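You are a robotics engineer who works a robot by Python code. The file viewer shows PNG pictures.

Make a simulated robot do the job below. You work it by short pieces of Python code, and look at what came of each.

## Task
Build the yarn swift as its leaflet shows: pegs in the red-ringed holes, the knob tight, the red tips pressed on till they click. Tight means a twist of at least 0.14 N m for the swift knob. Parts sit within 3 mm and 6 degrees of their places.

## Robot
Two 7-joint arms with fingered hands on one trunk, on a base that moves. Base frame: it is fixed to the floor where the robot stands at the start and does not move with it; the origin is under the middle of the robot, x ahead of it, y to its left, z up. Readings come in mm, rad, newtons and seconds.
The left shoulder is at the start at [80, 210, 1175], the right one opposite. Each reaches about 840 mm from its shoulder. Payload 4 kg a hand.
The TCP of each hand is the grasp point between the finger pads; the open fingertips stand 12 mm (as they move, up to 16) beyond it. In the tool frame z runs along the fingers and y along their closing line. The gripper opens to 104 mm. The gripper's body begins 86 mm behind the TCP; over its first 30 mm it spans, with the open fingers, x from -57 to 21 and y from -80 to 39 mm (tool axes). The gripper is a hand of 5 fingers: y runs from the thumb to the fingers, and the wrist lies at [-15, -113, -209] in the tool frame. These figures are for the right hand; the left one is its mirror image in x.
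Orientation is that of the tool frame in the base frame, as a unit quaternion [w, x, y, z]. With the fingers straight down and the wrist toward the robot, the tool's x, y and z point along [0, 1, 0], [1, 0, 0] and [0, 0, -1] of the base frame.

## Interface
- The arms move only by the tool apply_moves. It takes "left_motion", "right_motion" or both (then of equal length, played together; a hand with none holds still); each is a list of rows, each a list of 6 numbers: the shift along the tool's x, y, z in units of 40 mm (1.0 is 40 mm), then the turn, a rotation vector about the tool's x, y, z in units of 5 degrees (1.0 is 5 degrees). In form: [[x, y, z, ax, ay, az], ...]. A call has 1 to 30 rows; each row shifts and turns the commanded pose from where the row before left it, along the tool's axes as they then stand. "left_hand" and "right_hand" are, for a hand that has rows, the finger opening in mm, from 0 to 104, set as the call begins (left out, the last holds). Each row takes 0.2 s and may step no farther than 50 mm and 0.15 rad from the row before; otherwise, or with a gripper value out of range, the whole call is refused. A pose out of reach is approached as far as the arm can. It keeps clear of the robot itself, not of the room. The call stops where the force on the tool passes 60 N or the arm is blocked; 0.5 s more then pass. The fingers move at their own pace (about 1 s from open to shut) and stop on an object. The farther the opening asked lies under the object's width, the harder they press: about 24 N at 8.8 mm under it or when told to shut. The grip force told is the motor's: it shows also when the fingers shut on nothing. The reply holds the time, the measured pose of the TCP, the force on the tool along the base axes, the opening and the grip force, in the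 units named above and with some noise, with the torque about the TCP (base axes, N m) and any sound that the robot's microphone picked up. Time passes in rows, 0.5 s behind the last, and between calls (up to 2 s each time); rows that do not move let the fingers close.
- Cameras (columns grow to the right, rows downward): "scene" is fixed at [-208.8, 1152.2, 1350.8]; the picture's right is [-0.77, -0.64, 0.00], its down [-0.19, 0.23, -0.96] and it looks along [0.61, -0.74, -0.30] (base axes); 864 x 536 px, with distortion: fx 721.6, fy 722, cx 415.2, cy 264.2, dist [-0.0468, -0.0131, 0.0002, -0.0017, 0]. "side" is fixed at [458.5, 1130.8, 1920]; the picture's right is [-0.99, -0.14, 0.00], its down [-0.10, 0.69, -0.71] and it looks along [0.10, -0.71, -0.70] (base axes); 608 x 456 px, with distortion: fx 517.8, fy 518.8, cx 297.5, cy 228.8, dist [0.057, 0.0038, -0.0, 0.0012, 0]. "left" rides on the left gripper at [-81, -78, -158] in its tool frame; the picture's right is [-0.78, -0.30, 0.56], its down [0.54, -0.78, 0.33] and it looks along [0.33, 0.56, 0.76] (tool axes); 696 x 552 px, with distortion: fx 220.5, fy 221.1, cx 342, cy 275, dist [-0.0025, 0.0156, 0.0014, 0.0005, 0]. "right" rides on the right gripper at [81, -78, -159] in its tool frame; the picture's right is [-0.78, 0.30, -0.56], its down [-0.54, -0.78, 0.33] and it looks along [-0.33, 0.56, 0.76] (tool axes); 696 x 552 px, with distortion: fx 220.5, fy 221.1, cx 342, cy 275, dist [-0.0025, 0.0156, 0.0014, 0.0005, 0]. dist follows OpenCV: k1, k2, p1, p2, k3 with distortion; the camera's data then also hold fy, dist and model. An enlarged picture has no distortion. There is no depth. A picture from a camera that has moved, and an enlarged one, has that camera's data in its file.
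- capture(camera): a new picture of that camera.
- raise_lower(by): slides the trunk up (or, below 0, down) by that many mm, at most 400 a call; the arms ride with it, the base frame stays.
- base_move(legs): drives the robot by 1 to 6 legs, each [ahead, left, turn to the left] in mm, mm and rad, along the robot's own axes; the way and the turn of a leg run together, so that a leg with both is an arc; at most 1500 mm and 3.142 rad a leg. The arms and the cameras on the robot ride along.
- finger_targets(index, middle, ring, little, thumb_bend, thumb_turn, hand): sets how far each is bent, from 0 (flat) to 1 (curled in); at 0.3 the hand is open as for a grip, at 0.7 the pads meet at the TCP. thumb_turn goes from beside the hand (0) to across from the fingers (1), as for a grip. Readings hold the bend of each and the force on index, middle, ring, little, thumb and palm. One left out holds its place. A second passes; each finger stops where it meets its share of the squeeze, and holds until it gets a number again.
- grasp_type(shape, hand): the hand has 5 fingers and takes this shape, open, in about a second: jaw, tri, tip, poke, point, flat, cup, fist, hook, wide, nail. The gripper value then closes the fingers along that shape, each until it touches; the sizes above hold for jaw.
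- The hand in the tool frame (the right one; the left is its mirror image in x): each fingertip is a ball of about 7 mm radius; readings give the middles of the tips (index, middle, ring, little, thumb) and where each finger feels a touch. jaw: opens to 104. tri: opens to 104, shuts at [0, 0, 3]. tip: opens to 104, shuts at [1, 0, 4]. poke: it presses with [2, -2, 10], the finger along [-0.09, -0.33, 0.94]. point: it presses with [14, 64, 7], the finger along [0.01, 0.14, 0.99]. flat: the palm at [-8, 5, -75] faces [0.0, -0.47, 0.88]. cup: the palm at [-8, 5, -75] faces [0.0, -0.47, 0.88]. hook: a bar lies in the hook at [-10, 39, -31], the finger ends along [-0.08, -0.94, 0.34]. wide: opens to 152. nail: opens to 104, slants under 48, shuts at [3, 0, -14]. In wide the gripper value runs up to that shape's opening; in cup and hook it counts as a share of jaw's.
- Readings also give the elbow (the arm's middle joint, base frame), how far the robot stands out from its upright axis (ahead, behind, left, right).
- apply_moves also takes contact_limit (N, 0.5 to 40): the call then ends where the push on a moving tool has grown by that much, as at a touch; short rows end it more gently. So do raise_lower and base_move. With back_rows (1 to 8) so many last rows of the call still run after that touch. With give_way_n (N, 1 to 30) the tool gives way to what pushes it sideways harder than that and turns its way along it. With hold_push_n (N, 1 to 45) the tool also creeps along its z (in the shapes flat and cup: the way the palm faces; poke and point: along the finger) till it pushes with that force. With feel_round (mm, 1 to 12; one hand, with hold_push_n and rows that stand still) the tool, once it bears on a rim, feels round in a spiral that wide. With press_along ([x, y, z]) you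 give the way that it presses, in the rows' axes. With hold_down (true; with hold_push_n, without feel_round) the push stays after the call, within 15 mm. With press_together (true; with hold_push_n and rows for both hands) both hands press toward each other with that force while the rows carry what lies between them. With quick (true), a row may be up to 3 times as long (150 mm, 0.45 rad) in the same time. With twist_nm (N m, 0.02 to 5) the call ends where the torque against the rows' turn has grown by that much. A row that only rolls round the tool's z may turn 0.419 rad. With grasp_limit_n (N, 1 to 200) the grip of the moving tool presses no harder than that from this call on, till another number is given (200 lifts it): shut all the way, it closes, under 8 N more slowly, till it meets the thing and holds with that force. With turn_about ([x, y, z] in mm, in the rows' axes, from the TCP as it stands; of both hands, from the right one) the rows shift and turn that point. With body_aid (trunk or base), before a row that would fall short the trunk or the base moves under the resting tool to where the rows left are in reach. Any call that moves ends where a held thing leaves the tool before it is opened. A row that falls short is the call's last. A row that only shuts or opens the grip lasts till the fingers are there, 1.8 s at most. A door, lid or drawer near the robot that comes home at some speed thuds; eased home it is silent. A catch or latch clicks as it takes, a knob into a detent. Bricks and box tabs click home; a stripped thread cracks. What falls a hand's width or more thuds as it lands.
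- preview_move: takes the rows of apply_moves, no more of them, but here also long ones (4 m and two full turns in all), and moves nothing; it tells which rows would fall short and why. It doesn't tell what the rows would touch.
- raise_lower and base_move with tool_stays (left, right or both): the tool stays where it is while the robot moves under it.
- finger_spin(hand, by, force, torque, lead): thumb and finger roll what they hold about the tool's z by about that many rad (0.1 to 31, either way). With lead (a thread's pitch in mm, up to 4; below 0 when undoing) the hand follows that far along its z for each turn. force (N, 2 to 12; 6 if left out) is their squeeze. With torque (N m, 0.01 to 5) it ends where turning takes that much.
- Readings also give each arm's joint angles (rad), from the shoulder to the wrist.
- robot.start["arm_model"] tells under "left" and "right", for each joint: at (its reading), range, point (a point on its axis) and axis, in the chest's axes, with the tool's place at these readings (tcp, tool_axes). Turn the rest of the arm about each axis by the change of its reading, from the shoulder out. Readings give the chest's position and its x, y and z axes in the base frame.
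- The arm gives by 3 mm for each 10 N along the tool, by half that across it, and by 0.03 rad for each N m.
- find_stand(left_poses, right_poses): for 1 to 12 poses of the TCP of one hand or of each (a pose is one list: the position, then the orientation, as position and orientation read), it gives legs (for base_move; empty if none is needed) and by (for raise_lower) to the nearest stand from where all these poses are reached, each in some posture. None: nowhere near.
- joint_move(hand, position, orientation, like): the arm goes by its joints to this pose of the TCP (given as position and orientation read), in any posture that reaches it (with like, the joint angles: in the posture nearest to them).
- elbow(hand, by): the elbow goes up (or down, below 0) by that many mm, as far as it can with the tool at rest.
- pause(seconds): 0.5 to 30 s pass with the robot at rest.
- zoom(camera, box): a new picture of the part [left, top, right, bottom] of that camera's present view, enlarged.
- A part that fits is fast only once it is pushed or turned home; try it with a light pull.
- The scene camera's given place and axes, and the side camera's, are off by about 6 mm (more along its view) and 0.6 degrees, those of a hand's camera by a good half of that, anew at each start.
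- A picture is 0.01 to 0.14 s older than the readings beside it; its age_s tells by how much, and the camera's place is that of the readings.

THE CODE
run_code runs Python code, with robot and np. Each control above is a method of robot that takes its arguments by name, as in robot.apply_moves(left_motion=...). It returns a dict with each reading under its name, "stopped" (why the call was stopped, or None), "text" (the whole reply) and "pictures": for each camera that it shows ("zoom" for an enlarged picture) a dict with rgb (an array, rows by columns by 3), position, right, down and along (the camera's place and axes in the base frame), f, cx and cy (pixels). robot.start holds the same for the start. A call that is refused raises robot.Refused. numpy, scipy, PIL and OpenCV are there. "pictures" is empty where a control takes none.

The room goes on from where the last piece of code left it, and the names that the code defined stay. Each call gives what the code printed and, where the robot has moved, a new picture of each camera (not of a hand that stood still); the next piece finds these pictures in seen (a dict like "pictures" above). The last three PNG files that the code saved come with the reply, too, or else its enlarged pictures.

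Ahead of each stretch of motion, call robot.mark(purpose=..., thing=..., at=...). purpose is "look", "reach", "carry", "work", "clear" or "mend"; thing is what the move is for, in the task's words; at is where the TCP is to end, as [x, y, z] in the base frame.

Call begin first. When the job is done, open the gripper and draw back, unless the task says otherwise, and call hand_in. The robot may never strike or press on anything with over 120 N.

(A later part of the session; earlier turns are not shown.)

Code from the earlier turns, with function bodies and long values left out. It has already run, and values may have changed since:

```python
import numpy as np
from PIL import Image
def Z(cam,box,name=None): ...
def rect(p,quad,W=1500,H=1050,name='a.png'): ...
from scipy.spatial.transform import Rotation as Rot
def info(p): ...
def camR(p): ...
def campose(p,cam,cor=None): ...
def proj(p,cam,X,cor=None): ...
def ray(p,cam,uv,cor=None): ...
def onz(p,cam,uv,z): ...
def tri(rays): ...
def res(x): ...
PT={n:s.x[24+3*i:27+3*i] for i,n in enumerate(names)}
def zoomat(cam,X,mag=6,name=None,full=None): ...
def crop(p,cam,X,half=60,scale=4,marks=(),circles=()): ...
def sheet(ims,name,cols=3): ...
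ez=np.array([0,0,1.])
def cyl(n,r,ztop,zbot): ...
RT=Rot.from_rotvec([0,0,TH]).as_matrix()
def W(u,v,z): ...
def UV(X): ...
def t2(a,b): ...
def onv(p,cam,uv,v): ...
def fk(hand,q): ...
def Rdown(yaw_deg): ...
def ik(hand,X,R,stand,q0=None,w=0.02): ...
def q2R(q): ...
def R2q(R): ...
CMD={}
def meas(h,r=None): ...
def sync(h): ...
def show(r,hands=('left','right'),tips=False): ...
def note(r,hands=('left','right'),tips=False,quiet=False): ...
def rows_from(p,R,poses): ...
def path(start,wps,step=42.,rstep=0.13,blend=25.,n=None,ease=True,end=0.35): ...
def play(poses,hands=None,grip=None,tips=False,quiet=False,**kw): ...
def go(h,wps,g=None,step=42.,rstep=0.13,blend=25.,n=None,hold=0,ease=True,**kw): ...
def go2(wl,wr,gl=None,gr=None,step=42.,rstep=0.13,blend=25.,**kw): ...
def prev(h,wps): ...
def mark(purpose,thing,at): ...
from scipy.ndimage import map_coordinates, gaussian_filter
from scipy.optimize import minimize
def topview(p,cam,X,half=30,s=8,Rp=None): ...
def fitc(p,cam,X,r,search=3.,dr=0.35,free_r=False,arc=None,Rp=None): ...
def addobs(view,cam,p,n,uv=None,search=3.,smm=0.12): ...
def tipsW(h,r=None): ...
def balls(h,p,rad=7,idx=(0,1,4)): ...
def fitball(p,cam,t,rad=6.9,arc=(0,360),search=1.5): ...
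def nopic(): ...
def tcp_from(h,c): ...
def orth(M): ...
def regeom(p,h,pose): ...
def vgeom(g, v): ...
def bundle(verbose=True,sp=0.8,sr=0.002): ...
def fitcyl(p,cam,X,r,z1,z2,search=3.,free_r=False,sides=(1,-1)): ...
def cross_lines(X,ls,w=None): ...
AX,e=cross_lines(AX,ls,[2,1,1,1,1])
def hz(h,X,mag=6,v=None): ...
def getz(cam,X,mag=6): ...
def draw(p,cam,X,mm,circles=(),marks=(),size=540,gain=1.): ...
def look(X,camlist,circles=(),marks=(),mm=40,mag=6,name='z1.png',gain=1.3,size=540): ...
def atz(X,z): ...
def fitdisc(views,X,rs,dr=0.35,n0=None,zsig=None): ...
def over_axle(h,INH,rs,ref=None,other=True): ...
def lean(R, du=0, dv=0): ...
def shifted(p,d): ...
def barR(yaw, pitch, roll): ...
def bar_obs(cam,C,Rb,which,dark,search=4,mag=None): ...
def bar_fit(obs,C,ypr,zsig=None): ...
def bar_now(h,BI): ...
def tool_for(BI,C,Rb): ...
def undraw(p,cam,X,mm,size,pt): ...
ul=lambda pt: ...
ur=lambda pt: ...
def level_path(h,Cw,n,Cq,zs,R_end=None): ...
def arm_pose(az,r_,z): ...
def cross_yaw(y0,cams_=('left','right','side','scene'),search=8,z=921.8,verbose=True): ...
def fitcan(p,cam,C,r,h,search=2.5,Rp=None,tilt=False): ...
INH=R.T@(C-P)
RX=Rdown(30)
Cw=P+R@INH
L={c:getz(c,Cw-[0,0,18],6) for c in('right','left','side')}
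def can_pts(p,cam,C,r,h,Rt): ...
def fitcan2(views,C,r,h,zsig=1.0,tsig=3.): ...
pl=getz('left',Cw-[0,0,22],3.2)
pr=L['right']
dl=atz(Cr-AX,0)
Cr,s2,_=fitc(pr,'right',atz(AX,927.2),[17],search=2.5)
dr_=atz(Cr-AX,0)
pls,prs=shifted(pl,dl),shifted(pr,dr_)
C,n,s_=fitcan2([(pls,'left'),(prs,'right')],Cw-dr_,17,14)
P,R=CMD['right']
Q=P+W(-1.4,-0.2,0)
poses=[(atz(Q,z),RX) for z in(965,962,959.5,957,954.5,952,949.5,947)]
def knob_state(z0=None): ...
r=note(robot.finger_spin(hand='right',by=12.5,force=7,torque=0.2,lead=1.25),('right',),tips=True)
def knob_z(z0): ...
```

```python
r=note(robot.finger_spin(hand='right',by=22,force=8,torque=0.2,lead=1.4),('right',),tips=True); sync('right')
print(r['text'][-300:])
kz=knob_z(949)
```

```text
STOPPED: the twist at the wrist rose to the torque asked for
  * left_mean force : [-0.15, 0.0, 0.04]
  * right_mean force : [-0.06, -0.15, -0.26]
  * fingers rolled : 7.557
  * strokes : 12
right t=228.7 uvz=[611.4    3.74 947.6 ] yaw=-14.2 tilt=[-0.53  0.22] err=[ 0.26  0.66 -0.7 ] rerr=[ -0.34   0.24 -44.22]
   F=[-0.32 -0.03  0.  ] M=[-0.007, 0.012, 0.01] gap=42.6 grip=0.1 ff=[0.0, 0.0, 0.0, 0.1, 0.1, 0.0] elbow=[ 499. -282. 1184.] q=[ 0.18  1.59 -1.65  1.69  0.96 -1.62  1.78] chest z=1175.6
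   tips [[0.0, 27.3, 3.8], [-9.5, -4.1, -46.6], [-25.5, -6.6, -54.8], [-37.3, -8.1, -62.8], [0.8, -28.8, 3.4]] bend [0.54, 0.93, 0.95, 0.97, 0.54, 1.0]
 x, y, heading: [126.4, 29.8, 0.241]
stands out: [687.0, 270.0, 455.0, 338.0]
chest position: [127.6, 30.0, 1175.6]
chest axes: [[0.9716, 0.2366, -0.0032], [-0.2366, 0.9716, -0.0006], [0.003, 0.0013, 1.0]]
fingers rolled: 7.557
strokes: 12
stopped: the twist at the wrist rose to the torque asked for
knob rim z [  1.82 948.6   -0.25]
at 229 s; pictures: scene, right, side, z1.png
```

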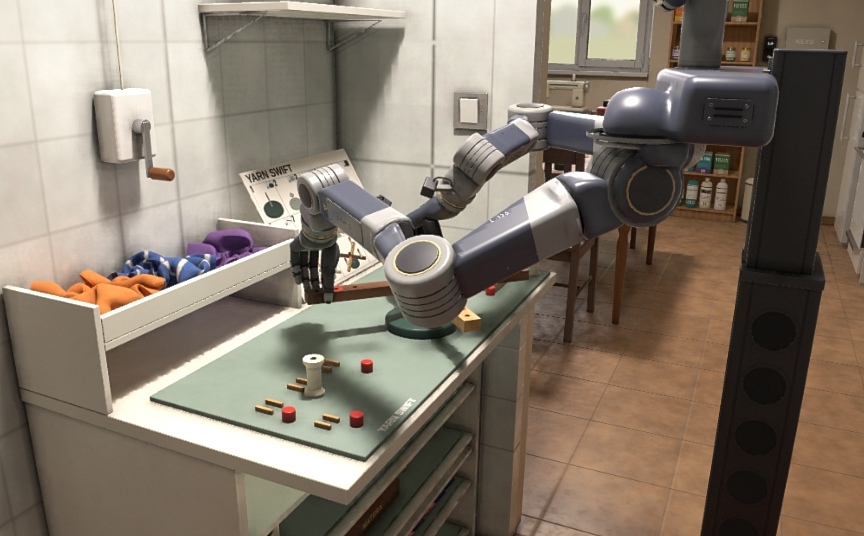

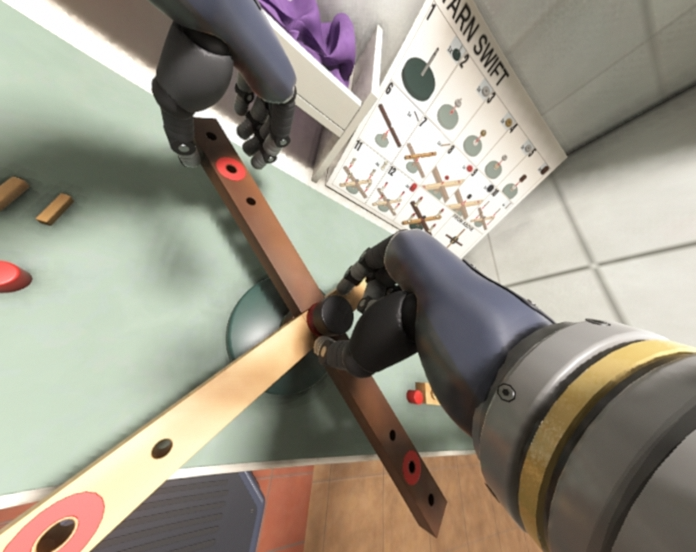

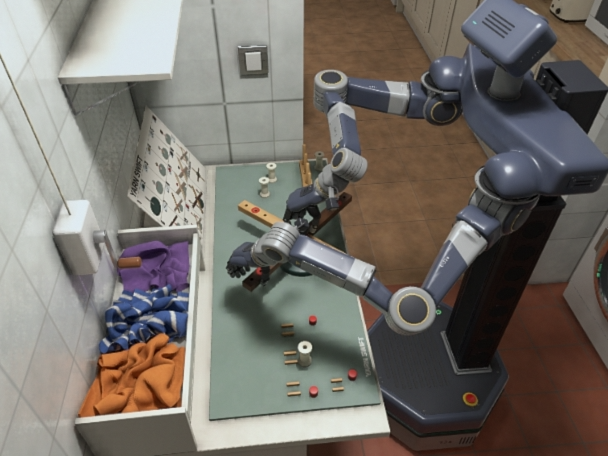

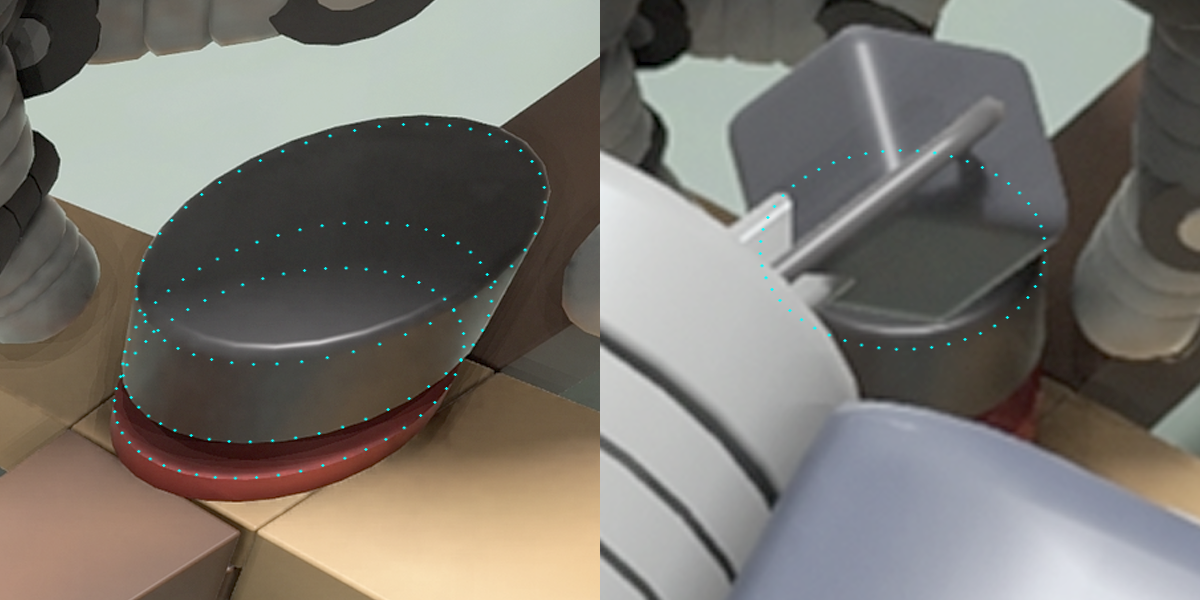

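```python
sync('right'); P,R=CMD['right']
RP=Rdown(15); ZG=909.5
p1=PT['p1']
mark('reach','peg',atz(p1,ZG))
r=go('right',[(atz(P,995),R),(atz(p1,985)+W(5,30,0),RP),(atz(p1,945),RP)],g=42.6,step=34,blend=22,hold=1)
def fitpeg(cam,top,search=3.,show=True,nm='z1.png',n0=ez,mag=5):
    """collar centre (upper face) and top centre of a peg whose top is near `top`"""
    col=top-70.6*n0
    p=getz(cam,(top+col)/2-[0,0,4],mag)
    Cc,_,s1=fitcan(p,cam,col,8,4,search=search)
    Ct,_,s2=fitcan(p,cam,top-0.8*n0,4.8,10,search=search)
    if show: sheet([draw(p,cam,(top+col)/2,40,[(Cc,8),(Cc-4*ez,8),(Ct,4.8)],gain=1.2,size=700)],nm)
    return Cc,Ct+0.8*n0,s1,s2,p
Cc,Ct,s1,s2,p=fitpeg('right',atz(p1,924.8)); print(UV(Cc-p1),UV(Ct-p1),s1,s2)
print(fitcyl(p,'right',p1,4.8,865,915,free_r=True))
```

```text
* right joints allow a turn about the tool's z of : [2.269, -3.491]
right t=232.0 uvz=[ 558.84 -259.1   944.4 ] yaw=14.8 tilt=[0.08 0.08] err=[-0.99 -1.53 -0.6 ] rerr=[ 0.08 -0.08 -0.18]
   F=[0.27 0.24 0.1 ] M=[-0.034, 0.029, -0.02] gap=42.6 grip=0.0 ff=[0.0, 0.0, 0.0, 0.0, 0.0, 0.0] elbow=[ 231. -510. 1156.] q=[ 1.42  1.5  -1.62  2.11  1.17 -0.98  0.54] chest z=1174.4
[  0.35   0.21 -70.76] [ 0.71  0.27 -0.16] 1.7129745363581443 1.3951963105805618
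(array([0.27, 0.96, 0.  ]), np.float64(0.44999999999998774), np.float64(1.9940228673104419), np.float64(4.899999999999998))
at 232 s; pictures: scene, right, side, z1.png
```

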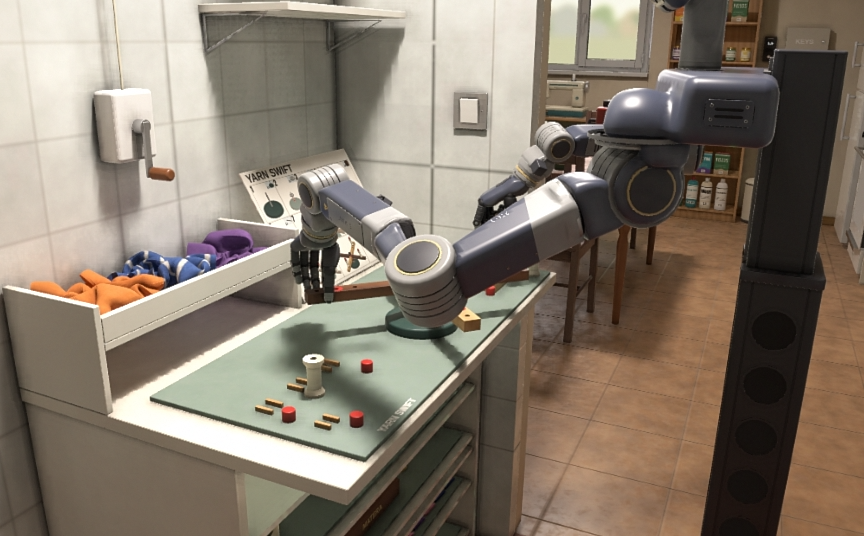

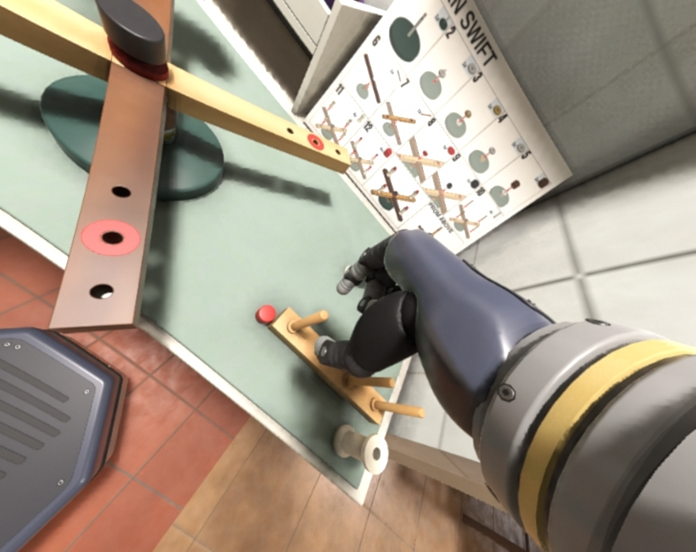

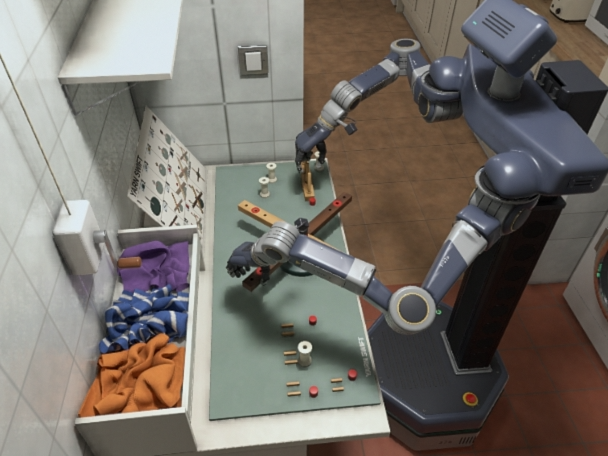

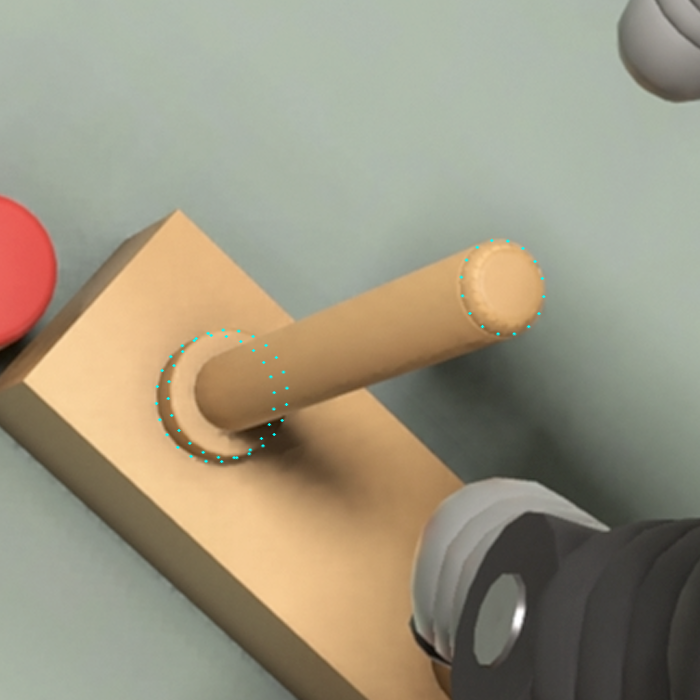

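```python
pk=getz('right',atz(AX,935),4); Image.fromarray(draw(pk,'right',atz(AX,935),34,size=800,gain=2.0)).save('z2.png')
def grab_peg(top,RP,ZG=909.5,force=22):
    sync('right'); G=atz(top,ZG)-RP@[0.8,0.1,0]
    go('right',[(G+[0,0,12],RP),(G,RP)],g=26,step=13,hold=1,quiet=True)
    Cc,Ct,s1,s2,p=fitpeg('right',top,show=False); P,R=meas('right')
    t=R.T@(Ct+(Cc-Ct)*0.25-P); print('peg in tool',t,'z',round(P[2],1),round(s1,1),round(s2,1))
    sync('right'); d=np.array([t[0]-0.8,t[1]-0.1,0.])
    Q=P+R@np.clip(d,-2.5,2.5)*0.8 if np.abs(d).max()>0.8 else P
    r=play({'right':[(Q,R)]*2},grip={'right':0},grasp_limit_n=force,tips=True)
    Cc,Ct,s1,s2,p=fitpeg('right',top); P,R=meas('right')
    print('collar',R.T@(Cc-P),'top',R.T@(Ct-P),round(s1,1),round(s2,1)); return R.T@(Cc-P),R.T@(Ct-P)
IC,IT=grab_peg(atz(Ct,924.8),RP)
```

```text
peg in tool [-1.13  0.57  2.95] z 910.1 1.8 2.1
  * right_touch : [[1.5, 4.8, 3.0], None, None, None, [2.0, -5.4, 2.8]]
  * right joints allow a turn about the tool's z of : [2.269, -3.491]
right t=234.5 uvz=[ 561.14 -258.95  909.1 ] yaw=14.8 tilt=[0.16 0.  ] err=[-0.06 -1.25 -1.  ] rerr=[-0.08 -0.08 -0.  ]
   F=[-0.69  1.4  -0.2 ] M=[-0.002, -0.01, -0.03] gap=3.7 grip=22.0 ff=[11.6, 0.0, 0.1, 0.1, 11.0, 0.0] elbow=[ 232. -508. 1138.] q=[ 1.41  1.42 -1.74  2.09  1.03 -0.92  0.55] chest z=1177.7
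   tips [[2.2, 8.6, 3.7], [-9.8, -3.5, -47.5], [-25.0, -7.4, -56.3], [-35.5, -8.0, -63.2], [0.0, -10.5, 2.5]] bend [0.68, 0.94, 0.96, 0.97, 0.68, 1.0]
collar [ 1.57 -1.04 54.9 ] top [  2.45   0.1  -15.7 ] 1.7 2.2
at 235 s; pictures: scene, right, side, z2.png, z1.png
```

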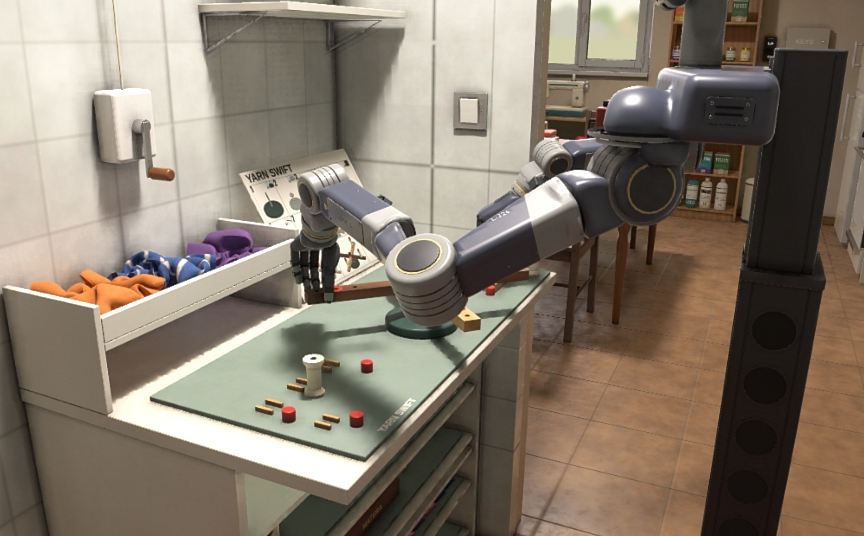

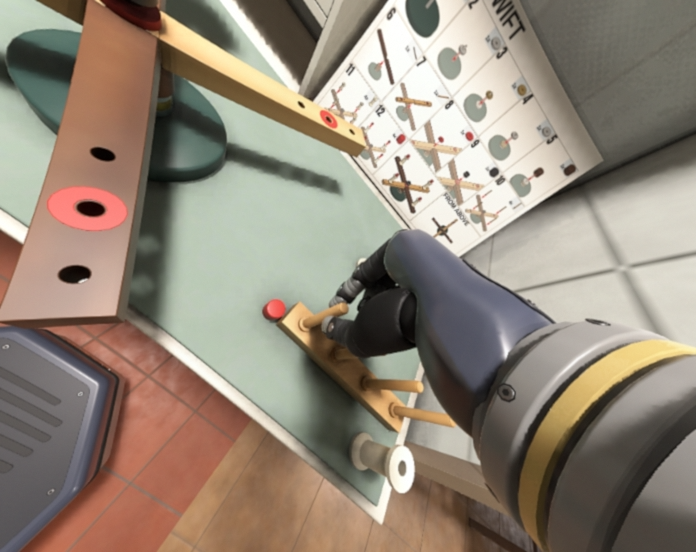

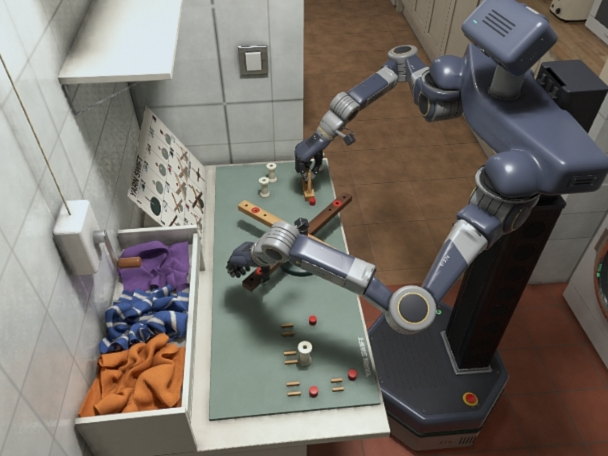

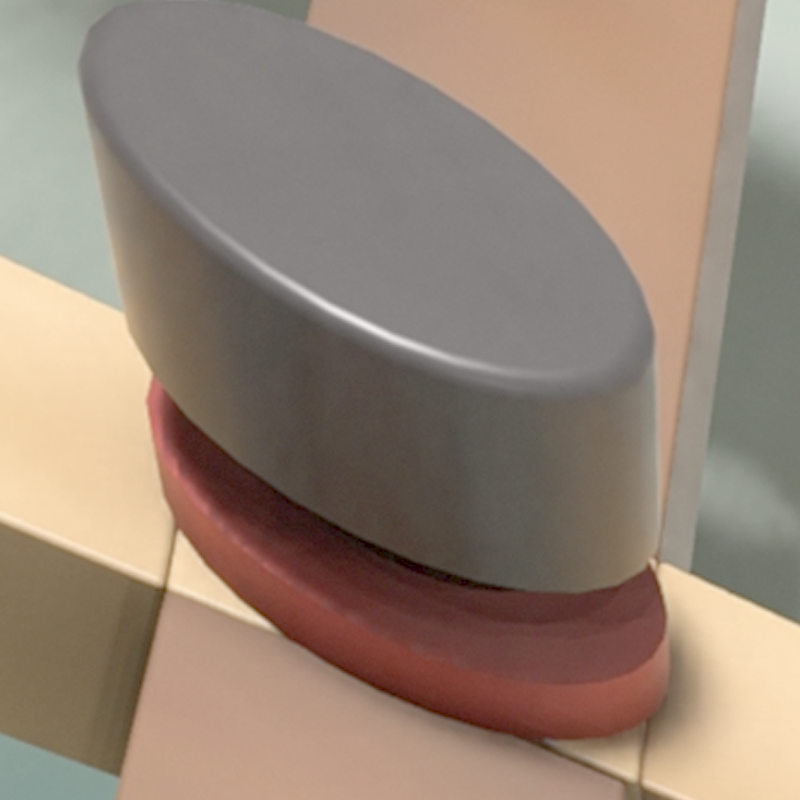

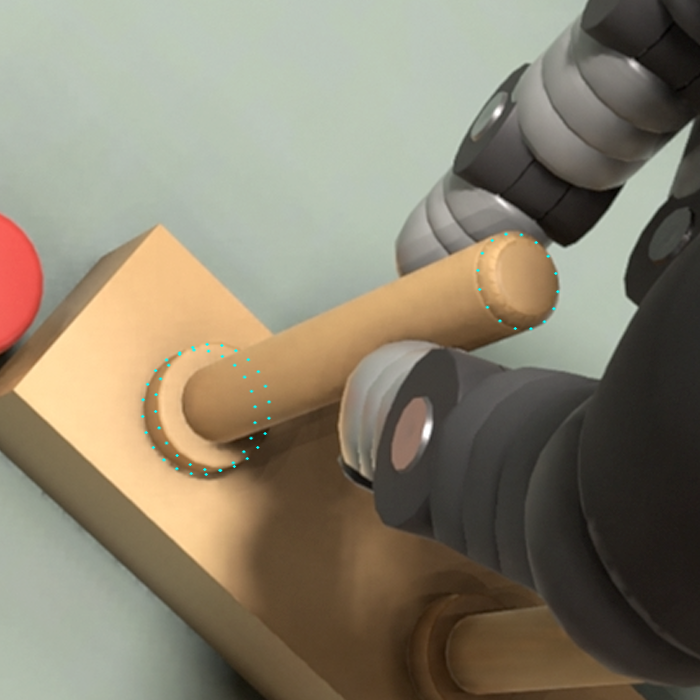

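```python
def hole_at(az,z=921.8): return atz(AX,z)+W(164.6*np.cos(np.radians(az)),164.6*np.sin(np.radians(az)),0)
H={1:hole_at(-133.9),2:hole_at(-42.3),3:hole_at(46.1),4:hole_at(137.7)}
sync('right'); P,R=CMD['right']
RH=Rdown(30)
tgt=H[1]-RH@[IC[0],IC[1],0]; tgt[2]=921.8+IC[2]+4+20+6
mark('carry','peg',tgt)
r=play({'right':[(P+[0,0,z],R) for z in(3,8,14,20,26)]},contact_limit=8)
if not r['stopped']:
    r=go('right',[(atz(P,1015),R),(tgt+W(12,-30,10),Rdown(27)),(tgt,RH)],step=32,blend=30,hold=1,tips=True)
P,R=meas('right'); Cc0=P+R@IC
L=look(Cc0-[0,0,12],['right','side','scene'],circles=[(Cc0,8),(H[1],12.3)],mm=45,mag=5)
```

```text
STOPPED: stopped in row 2 (right hand): the held thing left the tool; the commanded pose is now the measured one
  * right joints allow a turn about the tool's z of : [2.269, -3.491]
  * stopped in row 2 (right hand) : the held thing left the tool; the commanded pose is now the measured one
right t=235.4 uvz=[ 561.61 -259.99  910.8 ] yaw=14.8 tilt=[0.08 0.08] err=[  0.47  -1.04 -24.3 ] rerr=[0.08 0.08 0.  ]
   F=[-0.72 -2.09 -0.3 ] M=[-0.022, -0.005, 0.03] gap=0.1 grip=22.3 ff=[0.0, 0.0, 0.1, 0.1, 0.0, 0.0] elbow=[ 235. -510. 1136.] q=[ 1.41  1.42 -1.73  2.09  1.04 -0.93  0.55] chest z=1177.8
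at 235 s; pictures: scene, right, side, z1.png
```

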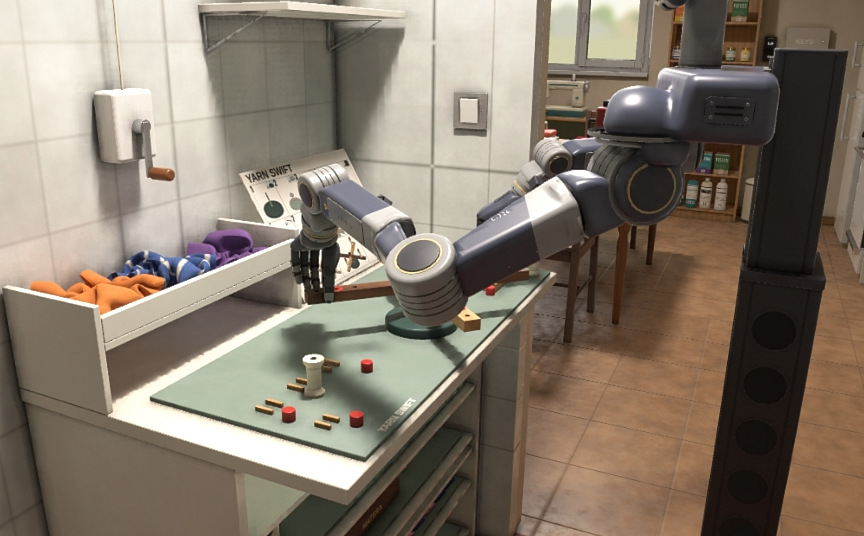

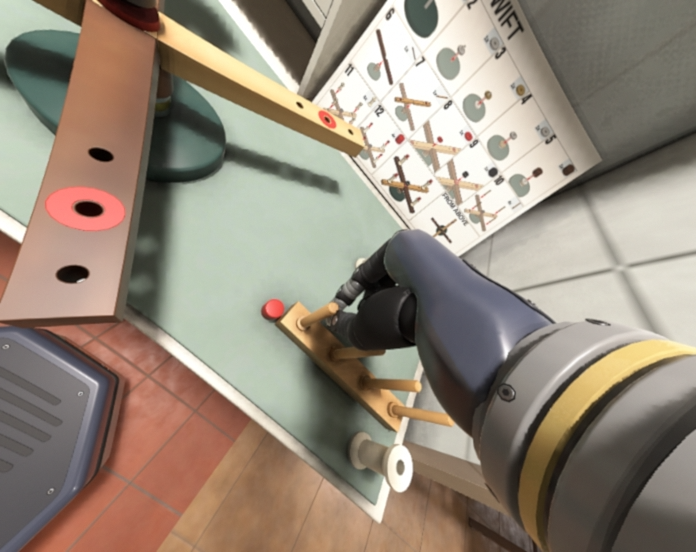

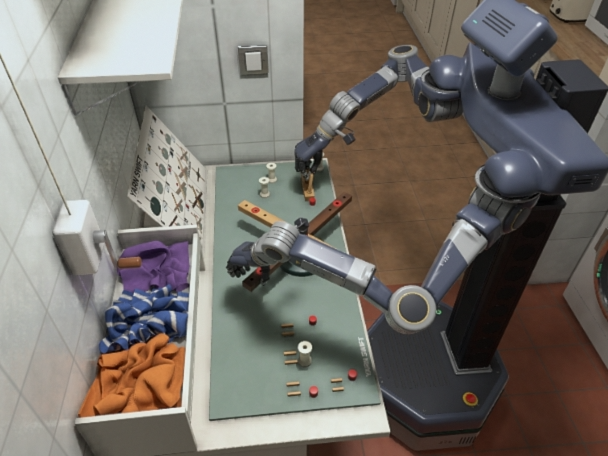

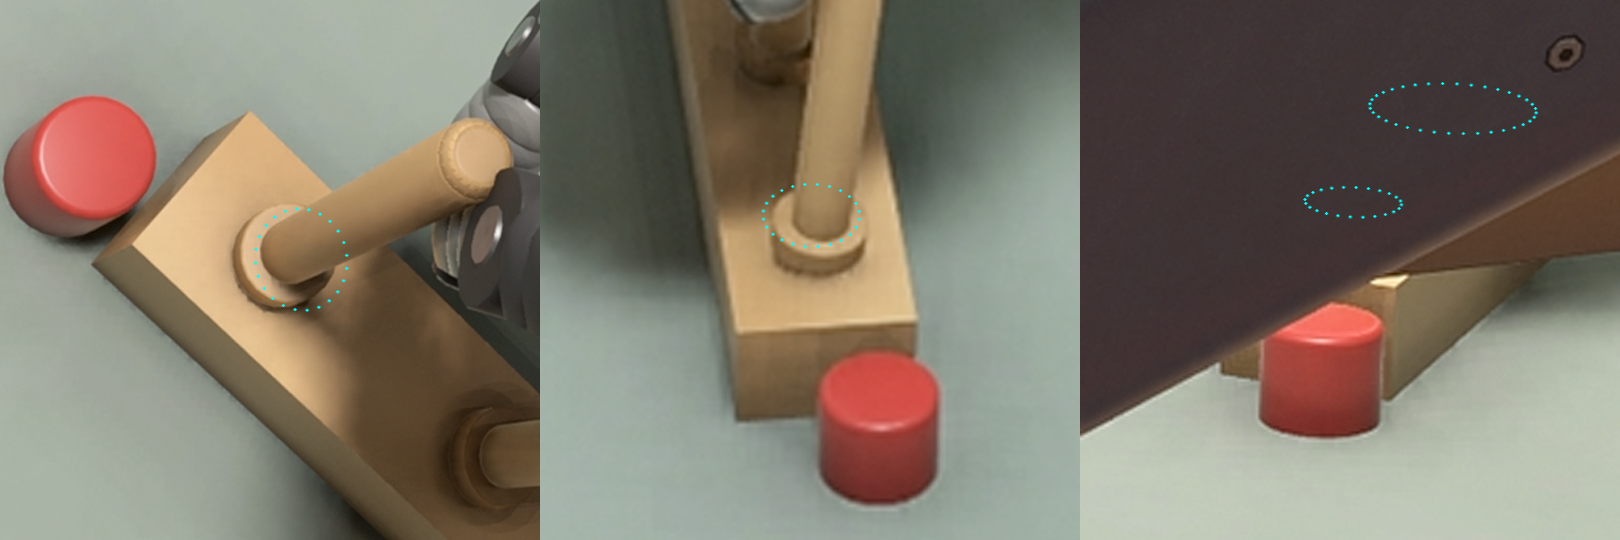

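```python
sync('right'); P,R=CMD['right']
mark('mend','peg',P)
r=play({'right':[(P+W(-0.5,1.8,-1),R)]*2},grip={'right':22},tips=True)
Cc,Ct,s1,s2,p=fitpeg('right',atz(p1,924.8),search=5); P,R=meas('right')
print('collar',R.T@(Cc-P),'top',R.T@(Ct-P),round(s1,1),round(s2,1),UV(Ct-Cc))
```

```text
* right joints allow a turn about the tool's z of : [2.269, -3.491]
right t=236.5 uvz=[ 561.15 -255.96  909.9 ] yaw=14.8 tilt=[0.08 0.08] err=[0.04 2.22 0.1 ] rerr=[0. 0. 0.]
   F=[ 0.82  0.42 -0.6 ] M=[-0.012, -0.007, 0.0] gap=21.5 grip=0.1 ff=[0.0, 0.0, 0.0, 0.1, 0.0, 0.0] elbow=[ 235. -506. 1137.] q=[ 1.41  1.42 -1.74  2.09  1.03 -0.93  0.56] chest z=1177.7
   tips [[-0.1, 17.6, 3.9], [-9.0, -2.8, -46.6], [-25.2, -7.1, -55.7], [-36.3, -8.5, -62.0], [0.3, -21.2, 3.4]] bend [0.61, 0.93, 0.95, 0.96, 0.62, 1.0]
collar [-0.94 -1.68 55.7 ] top [ -1.13  -0.99 -14.9 ] 1.7 2.0 [ 0.61 -0.1  70.6 ]
at 237 s; pictures: scene, right, side, z1.png
```

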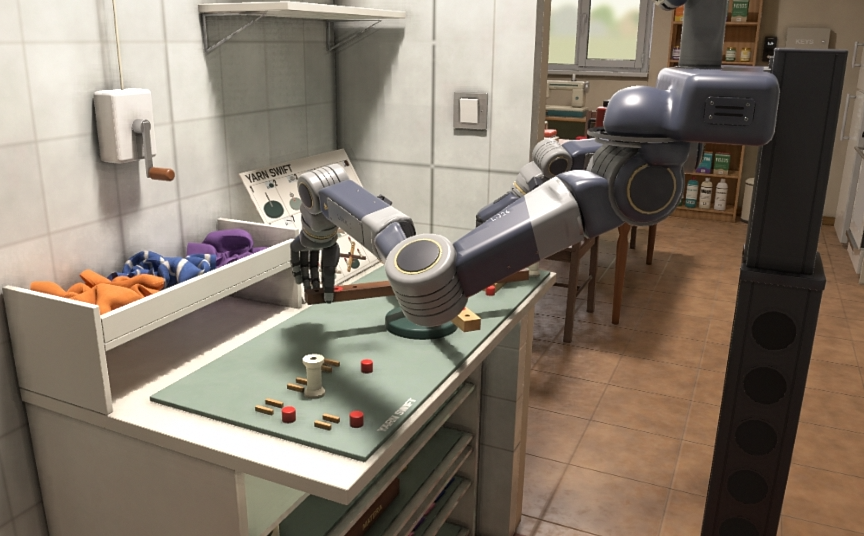

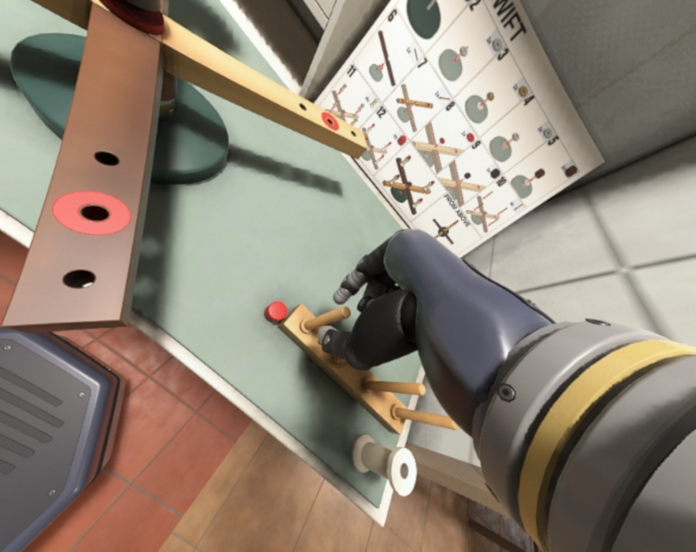

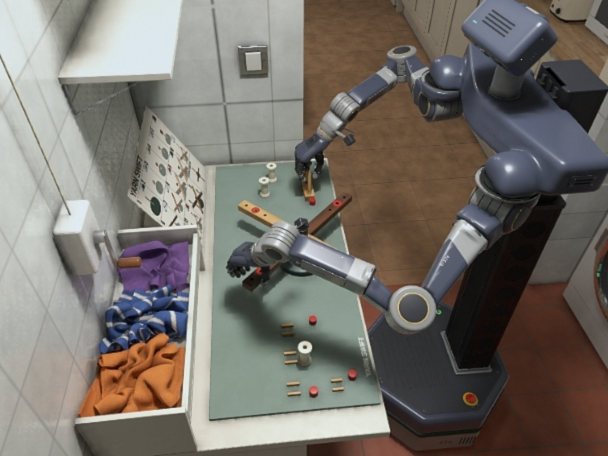

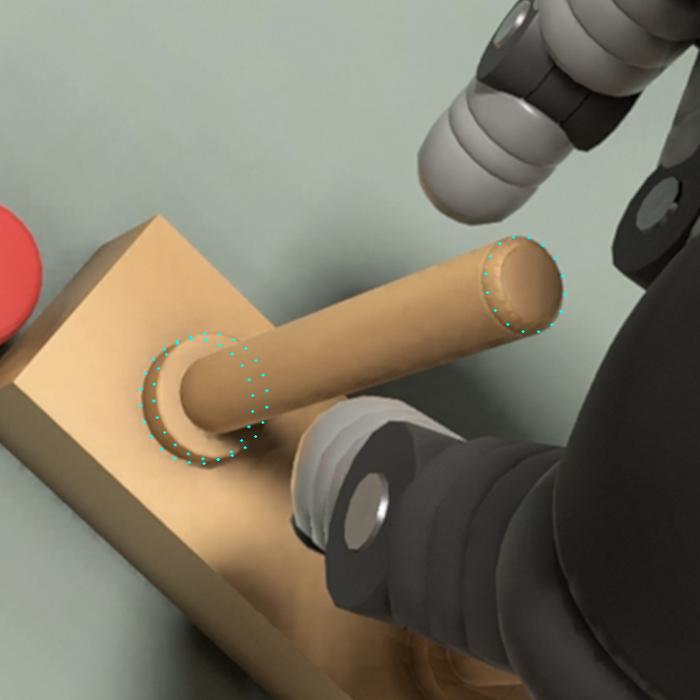

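```python
def peg_in(top=None,show=False,search=3):
    P,R=meas('right')
    if top is None: top=P+R@IT
    Cc,Ct,s1,s2,p=fitpeg('right',top,show=show,search=search); a,b=R.T@(Cc-P),R.T@(Ct-P)
    g=b+(a-b)*(3.3-b[2])/(a[2]-b[2]); print('collar',a,'top',b,'at grip',g[:2],round(s1,1),round(s2,1)); return a,b,g
P,R=CMD['right']=meas('right')
r=play({'right':[(P+R@[-0.9,-0.3,0],R)]},grip={'right':16},tips=True)
IC,IT,g=peg_in(atz(p1,924.8))
if abs(g[0]-0.5)<0.9:
    r=play({'right':[CMD['right']]},grip={'right':0},grasp_limit_n=6,tips=True)
    IC,IT,g=peg_in(atz(p1,924.8),show=True)
```

```text
* right joints allow a turn about the tool's z of : [2.269, -3.491]
right t=237.8 uvz=[ 561.35 -256.83  909.5 ] yaw=14.8 tilt=[0.08 0.08] err=[ 0.26  0.07 -0.4 ] rerr=[0. 0. 0.]
   F=[ 0.32 -0.39  0.2 ] M=[0.019, -0.005, 0.01] gap=17.1 grip=0.1 ff=[0.1, 0.0, 0.0, 0.0, 0.0, 0.1] elbow=[ 236. -512. 1134.] q=[ 1.41  1.42 -1.73  2.09  1.03 -0.93  0.55] chest z=1177.7
   tips [[1.1, 15.8, 4.2], [-9.0, -2.8, -46.6], [-25.2, -7.1, -55.7], [-36.3, -8.5, -62.0], [0.0, -15.9, 2.5]] bend [0.64, 0.93, 0.95, 0.96, 0.64, 1.0]
collar [ 1.12 -1.75 55.3 ] top [  1.27  -1.53 -15.3 ] at grip [ 1.23 -1.58] 1.7 2.1
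  * left_mean force : [-0.04, 0.21, -0.14]
  * right_mean force : [0.09, -0.08, 0.24]
  * right_touch : [[1.0, 4.4, 3.7], None, None, None, [-0.3, -5.5, 2.9]]
  * right joints allow a turn about the tool's z of : [2.269, -3.491]
right t=239.1 uvz=[ 561.37 -256.74  909.5 ] yaw=14.8 tilt=[0.08 0.08] err=[ 0.28  0.17 -0.4 ] rerr=[0. 0. 0.]
   F=[ 0.58 -0.55  0.  ] M=[0.012, 0.007, 0.0] gap=7.1 grip=6.1 ff=[4.9, 0.0, 0.0, 0.0, 4.9, 0.1] elbow=[ 236. -510. 1137.] q=[ 1.41  1.42 -1.73  2.09  1.03 -0.93  0.56] chest z=1177.7
   tips [[1.7, 8.6, 3.9], [-8.0, -2.7, -51.6], [-24.8, -7.2, -59.6], [-36.0, -6.5, -65.9], [0.2, -11.0, 2.7]] bend [0.68, 0.96, 0.98, 0.99, 0.67, 1.0]
collar [ 0.67 -1.82 55.3 ] top [  1.19  -0.1  -15.3 ] at grip [ 1.05 -0.55] 1.7 2.3
at 239 s; pictures: scene, right, side, z1.png
```

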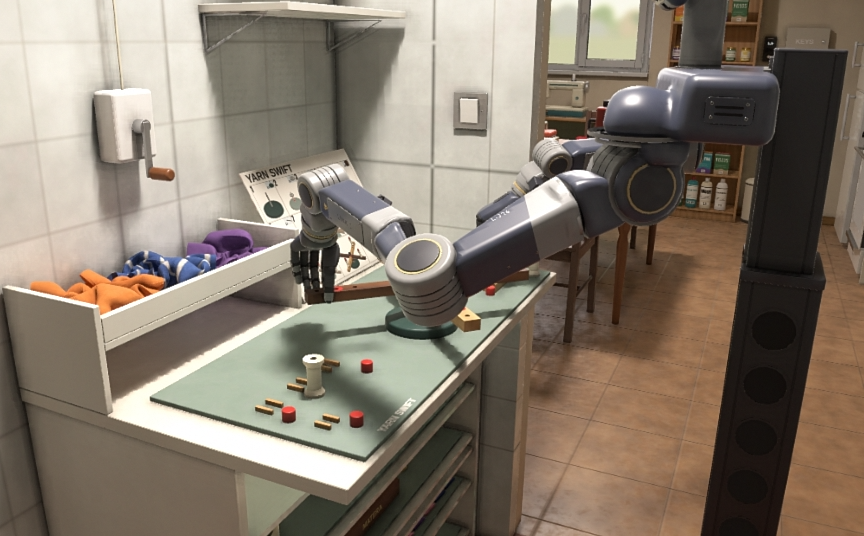

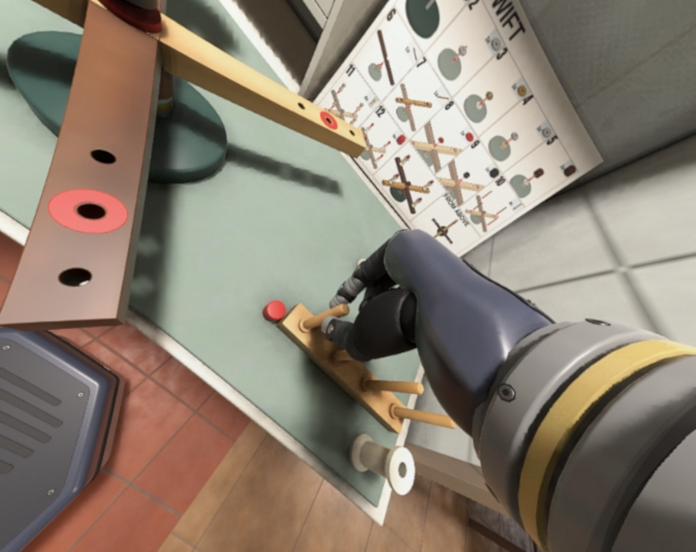

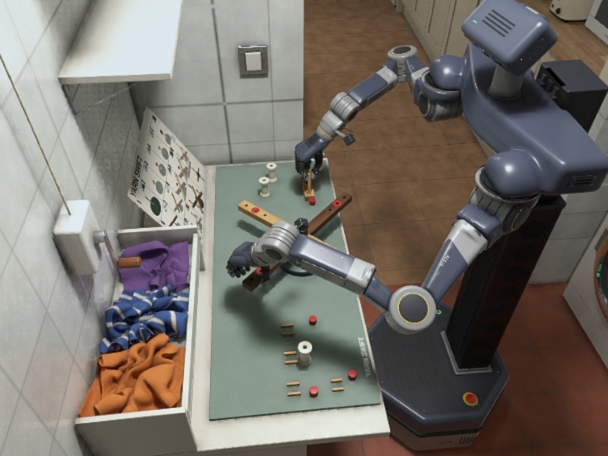

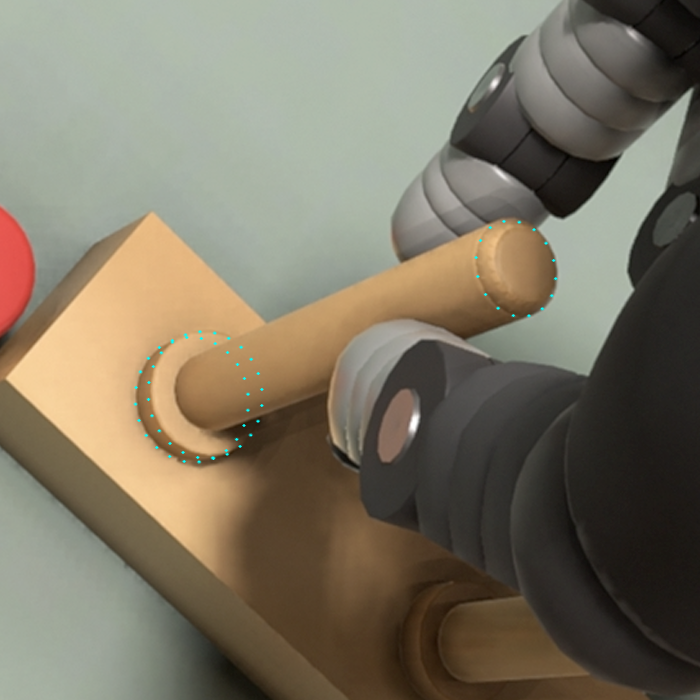

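```python
P,R=CMD['right']
mark('carry','peg',tgt)
r=play({'right':[(P+[0,0,z],R) for z in(2,5,9)]},tips=True)
g0=g; IC,IT,g=peg_in(show=True)
if not r['stopped'] and abs(g[0]-g0[0])<0.5:
    r=play({'right':[(P+[0,0,z],R) for z in(14,21,30)]},tips=True)
    IC,IT,g=peg_in(show=True)
```

```text
* right_touch : [[1.3, 5.4, 5.2], None, None, None, [-0.3, -5.2, 2.6]]
  * right joints allow a turn about the tool's z of : [2.269, -3.491]
right t=240.2 uvz=[ 560.32 -258.54  919.7 ] yaw=14.8 tilt=[0.24 0.08] err=[-0.78 -1.63  0.8 ] rerr=[ 0.   -0.16 -0.  ]
   F=[ 0.27 -0.17  0.1 ] M=[0.029, -0.048, 0.0] gap=6.3 grip=6.5 ff=[5.0, 0.1, 0.0, 0.1, 5.0, 0.0] elbow=[ 236. -507. 1142.] q=[ 1.42  1.44 -1.71  2.1   1.07 -0.94  0.55] chest z=1177.7
   tips [[1.7, 8.6, 3.9], [-7.9, -1.7, -57.4], [-25.0, -5.4, -65.1], [-36.6, -4.6, -70.6], [0.2, -11.0, 2.7]] bend [0.68, 1.0, 1.0, 1.0, 0.67, 1.0]
collar [ 1.62 -3.28 55.29] top [  1.35  -0.38 -15.3 ] at grip [ 1.42 -1.15] 1.6 2.4
  * right_touch : [[0.8, 5.3, 4.0], None, None, None, [0.7, -5.3, 3.5]]
  * right joints allow a turn about the tool's z of : [2.269, -3.491]
right t=241.1 uvz=[ 560.53 -258.49  939.2 ] yaw=14.8 tilt=[0.08 0.08] err=[-0.56 -1.58 -0.7 ] rerr=[0. 0. 0.]
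   F=[ 0.54 -1.16 -0.6 ] M=[0.005, -0.022, 0.02] gap=6.3 grip=6.0 ff=[4.9, 0.0, 0.0, 0.0, 5.0, 0.1] elbow=[ 236. -510. 1152.] q=[ 1.41  1.48 -1.64  2.1   1.14 -0.98  0.54] chest z=1177.7
   tips [[1.7, 8.6, 3.9], [-7.9, -1.7, -57.4], [-25.0, -5.4, -65.1], [-36.6, -4.6, -70.6], [0.2, -11.0, 2.7]] bend [0.68, 1.0, 1.0, 1.0, 0.67, 1.0]
collar [ 0.55 -1.79 55.3 ] top [  1.27  -0.05 -15.3 ] at grip [ 1.08 -0.51] 1.7 2.3
at 241 s; pictures: scene, right, side, z1.png
```

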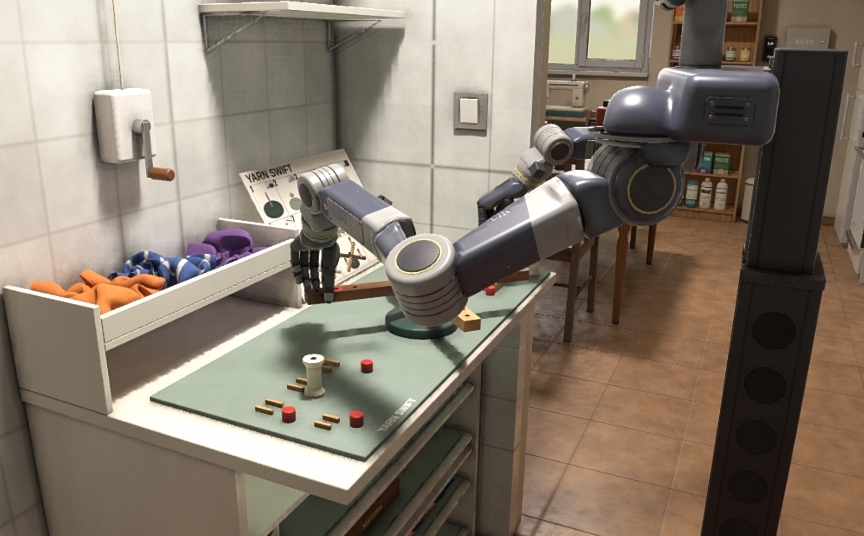

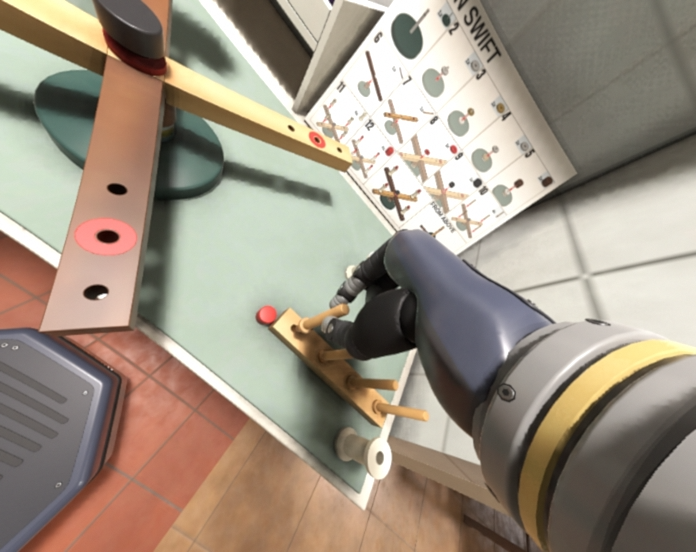

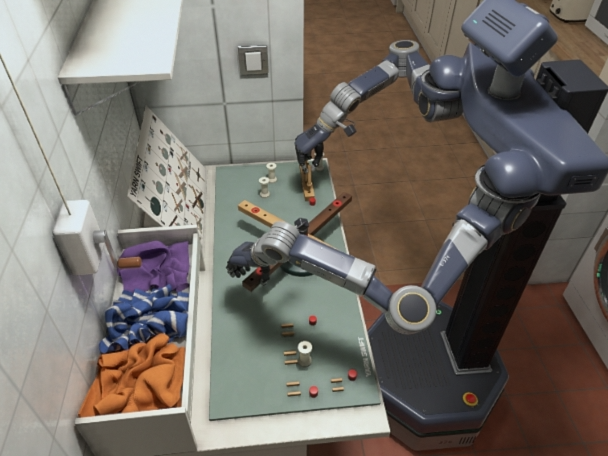

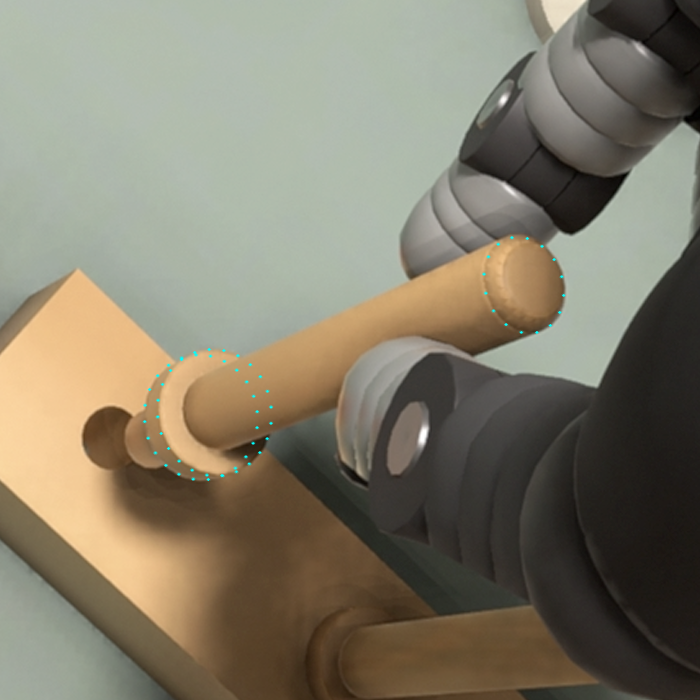

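```python
def upright(R,IC,IT):
    n=R@(IT-IC); n/=np.linalg.norm(n); a=np.cross(n,ez)
    return Rot.from_rotvec(a).as_matrix()@R
SP=20.   # collar top to spigot tip
def peg_pose(X,ztip,R,IC,IT):
    Rk=upright(R,IC,IT); return atz(X,ztip+SP)-Rk@IC,Rk
def peg_hover(Hx,show=True):
    global IC,IT
    P,R=meas('right'); n0=R@(IT-IC); n0/=np.linalg.norm(n0)
    Cc,Ct,s1,s2,p=fitpeg('right',P+R@IT,show=False,n0=n0,search=2.5)
    IC,IT=R.T@(Cc-P),R.T@(Ct-P); n=(Ct-Cc)/np.linalg.norm(Ct-Cc); tip=Cc-SP*n
    Hs,s3,_=fitc(p,'right',Hx,[12.3],search=5)
    print('collar',IC,'top',IT,'tilt',np.degrees(UV(n)[:2]),'hole seen',UV(Hs-Hx),'tip-hole',UV(tip-Hs),round(s1,1),round(s2,1),round(s3,1))
    if show:
        ims=[draw(p,'right',Cc,36,[(Cc,8,n),(tip,3.5,n),(Hs,12.3),(Hs,4.2)],gain=1.2)]
        d=Hs-Hx
        for c in('side','scene'): ims.append(draw(getz(c,Cc),c,Cc,36,[(Cc-d,8,n),(tip-d,3.5,n),(Hx,12.3)],gain=1.2))
        sheet(ims,'z1.png')
    return Hs,tip,n
P=CMD['right'][0]; T=peg_pose(H[1],921.8+8,RH,IC,IT)
mark('carry','peg',T[0])
r=go('right',[(atz(P,1018),RP),(T[0]+W(12,-30,12),T[1]),T],step=30,blend=30,hold=1,tips=True)
Hs,tip,n=peg_hover(H[1])
```

```text
* right_touch : [[1.1, 5.0, 3.2], None, None, None, [0.4, -4.7, 2.5]]
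  * right joints allow a turn about the tool's z of : [0.175, -3.84]
right t=243.8 uvz=[ 497.66 -117.41 1005.  ] yaw=29.8 tilt=[0.8  1.26] err=[ 0.43 -0.37 -0.12] rerr=[ 0.05  0.13 -0.16]
   F=[ 0.94  0.49 -0.5 ] M=[-0.014, -0.017, 0.01] gap=5.7 grip=5.8 ff=[5.2, 0.0, 0.0, 0.0, 5.1, 0.0] elbow=[ 328. -485. 1209.] q=[ 1.08  1.68 -1.43  2.35  1.26 -1.11  0.86] chest z=1178.5
   tips [[1.7, 8.6, 3.9], [-7.9, -1.7, -57.4], [-25.1, -4.5, -64.9], [-36.6, -4.6, -70.6], [0.5, -11.5, 2.9]] bend [0.67, 1.0, 1.0, 1.0, 0.68, 1.0]
collar [ 1.   -1.29 55.29] top [  2.07   0.06 -15.29] tilt [-0.29  0.04] hole seen [0.91 1.82 0.  ] tip-hole [-0.29 -1.52  7.91] 2.1 2.4 1.5
at 244 s; pictures: scene, right, side, z1.png
```

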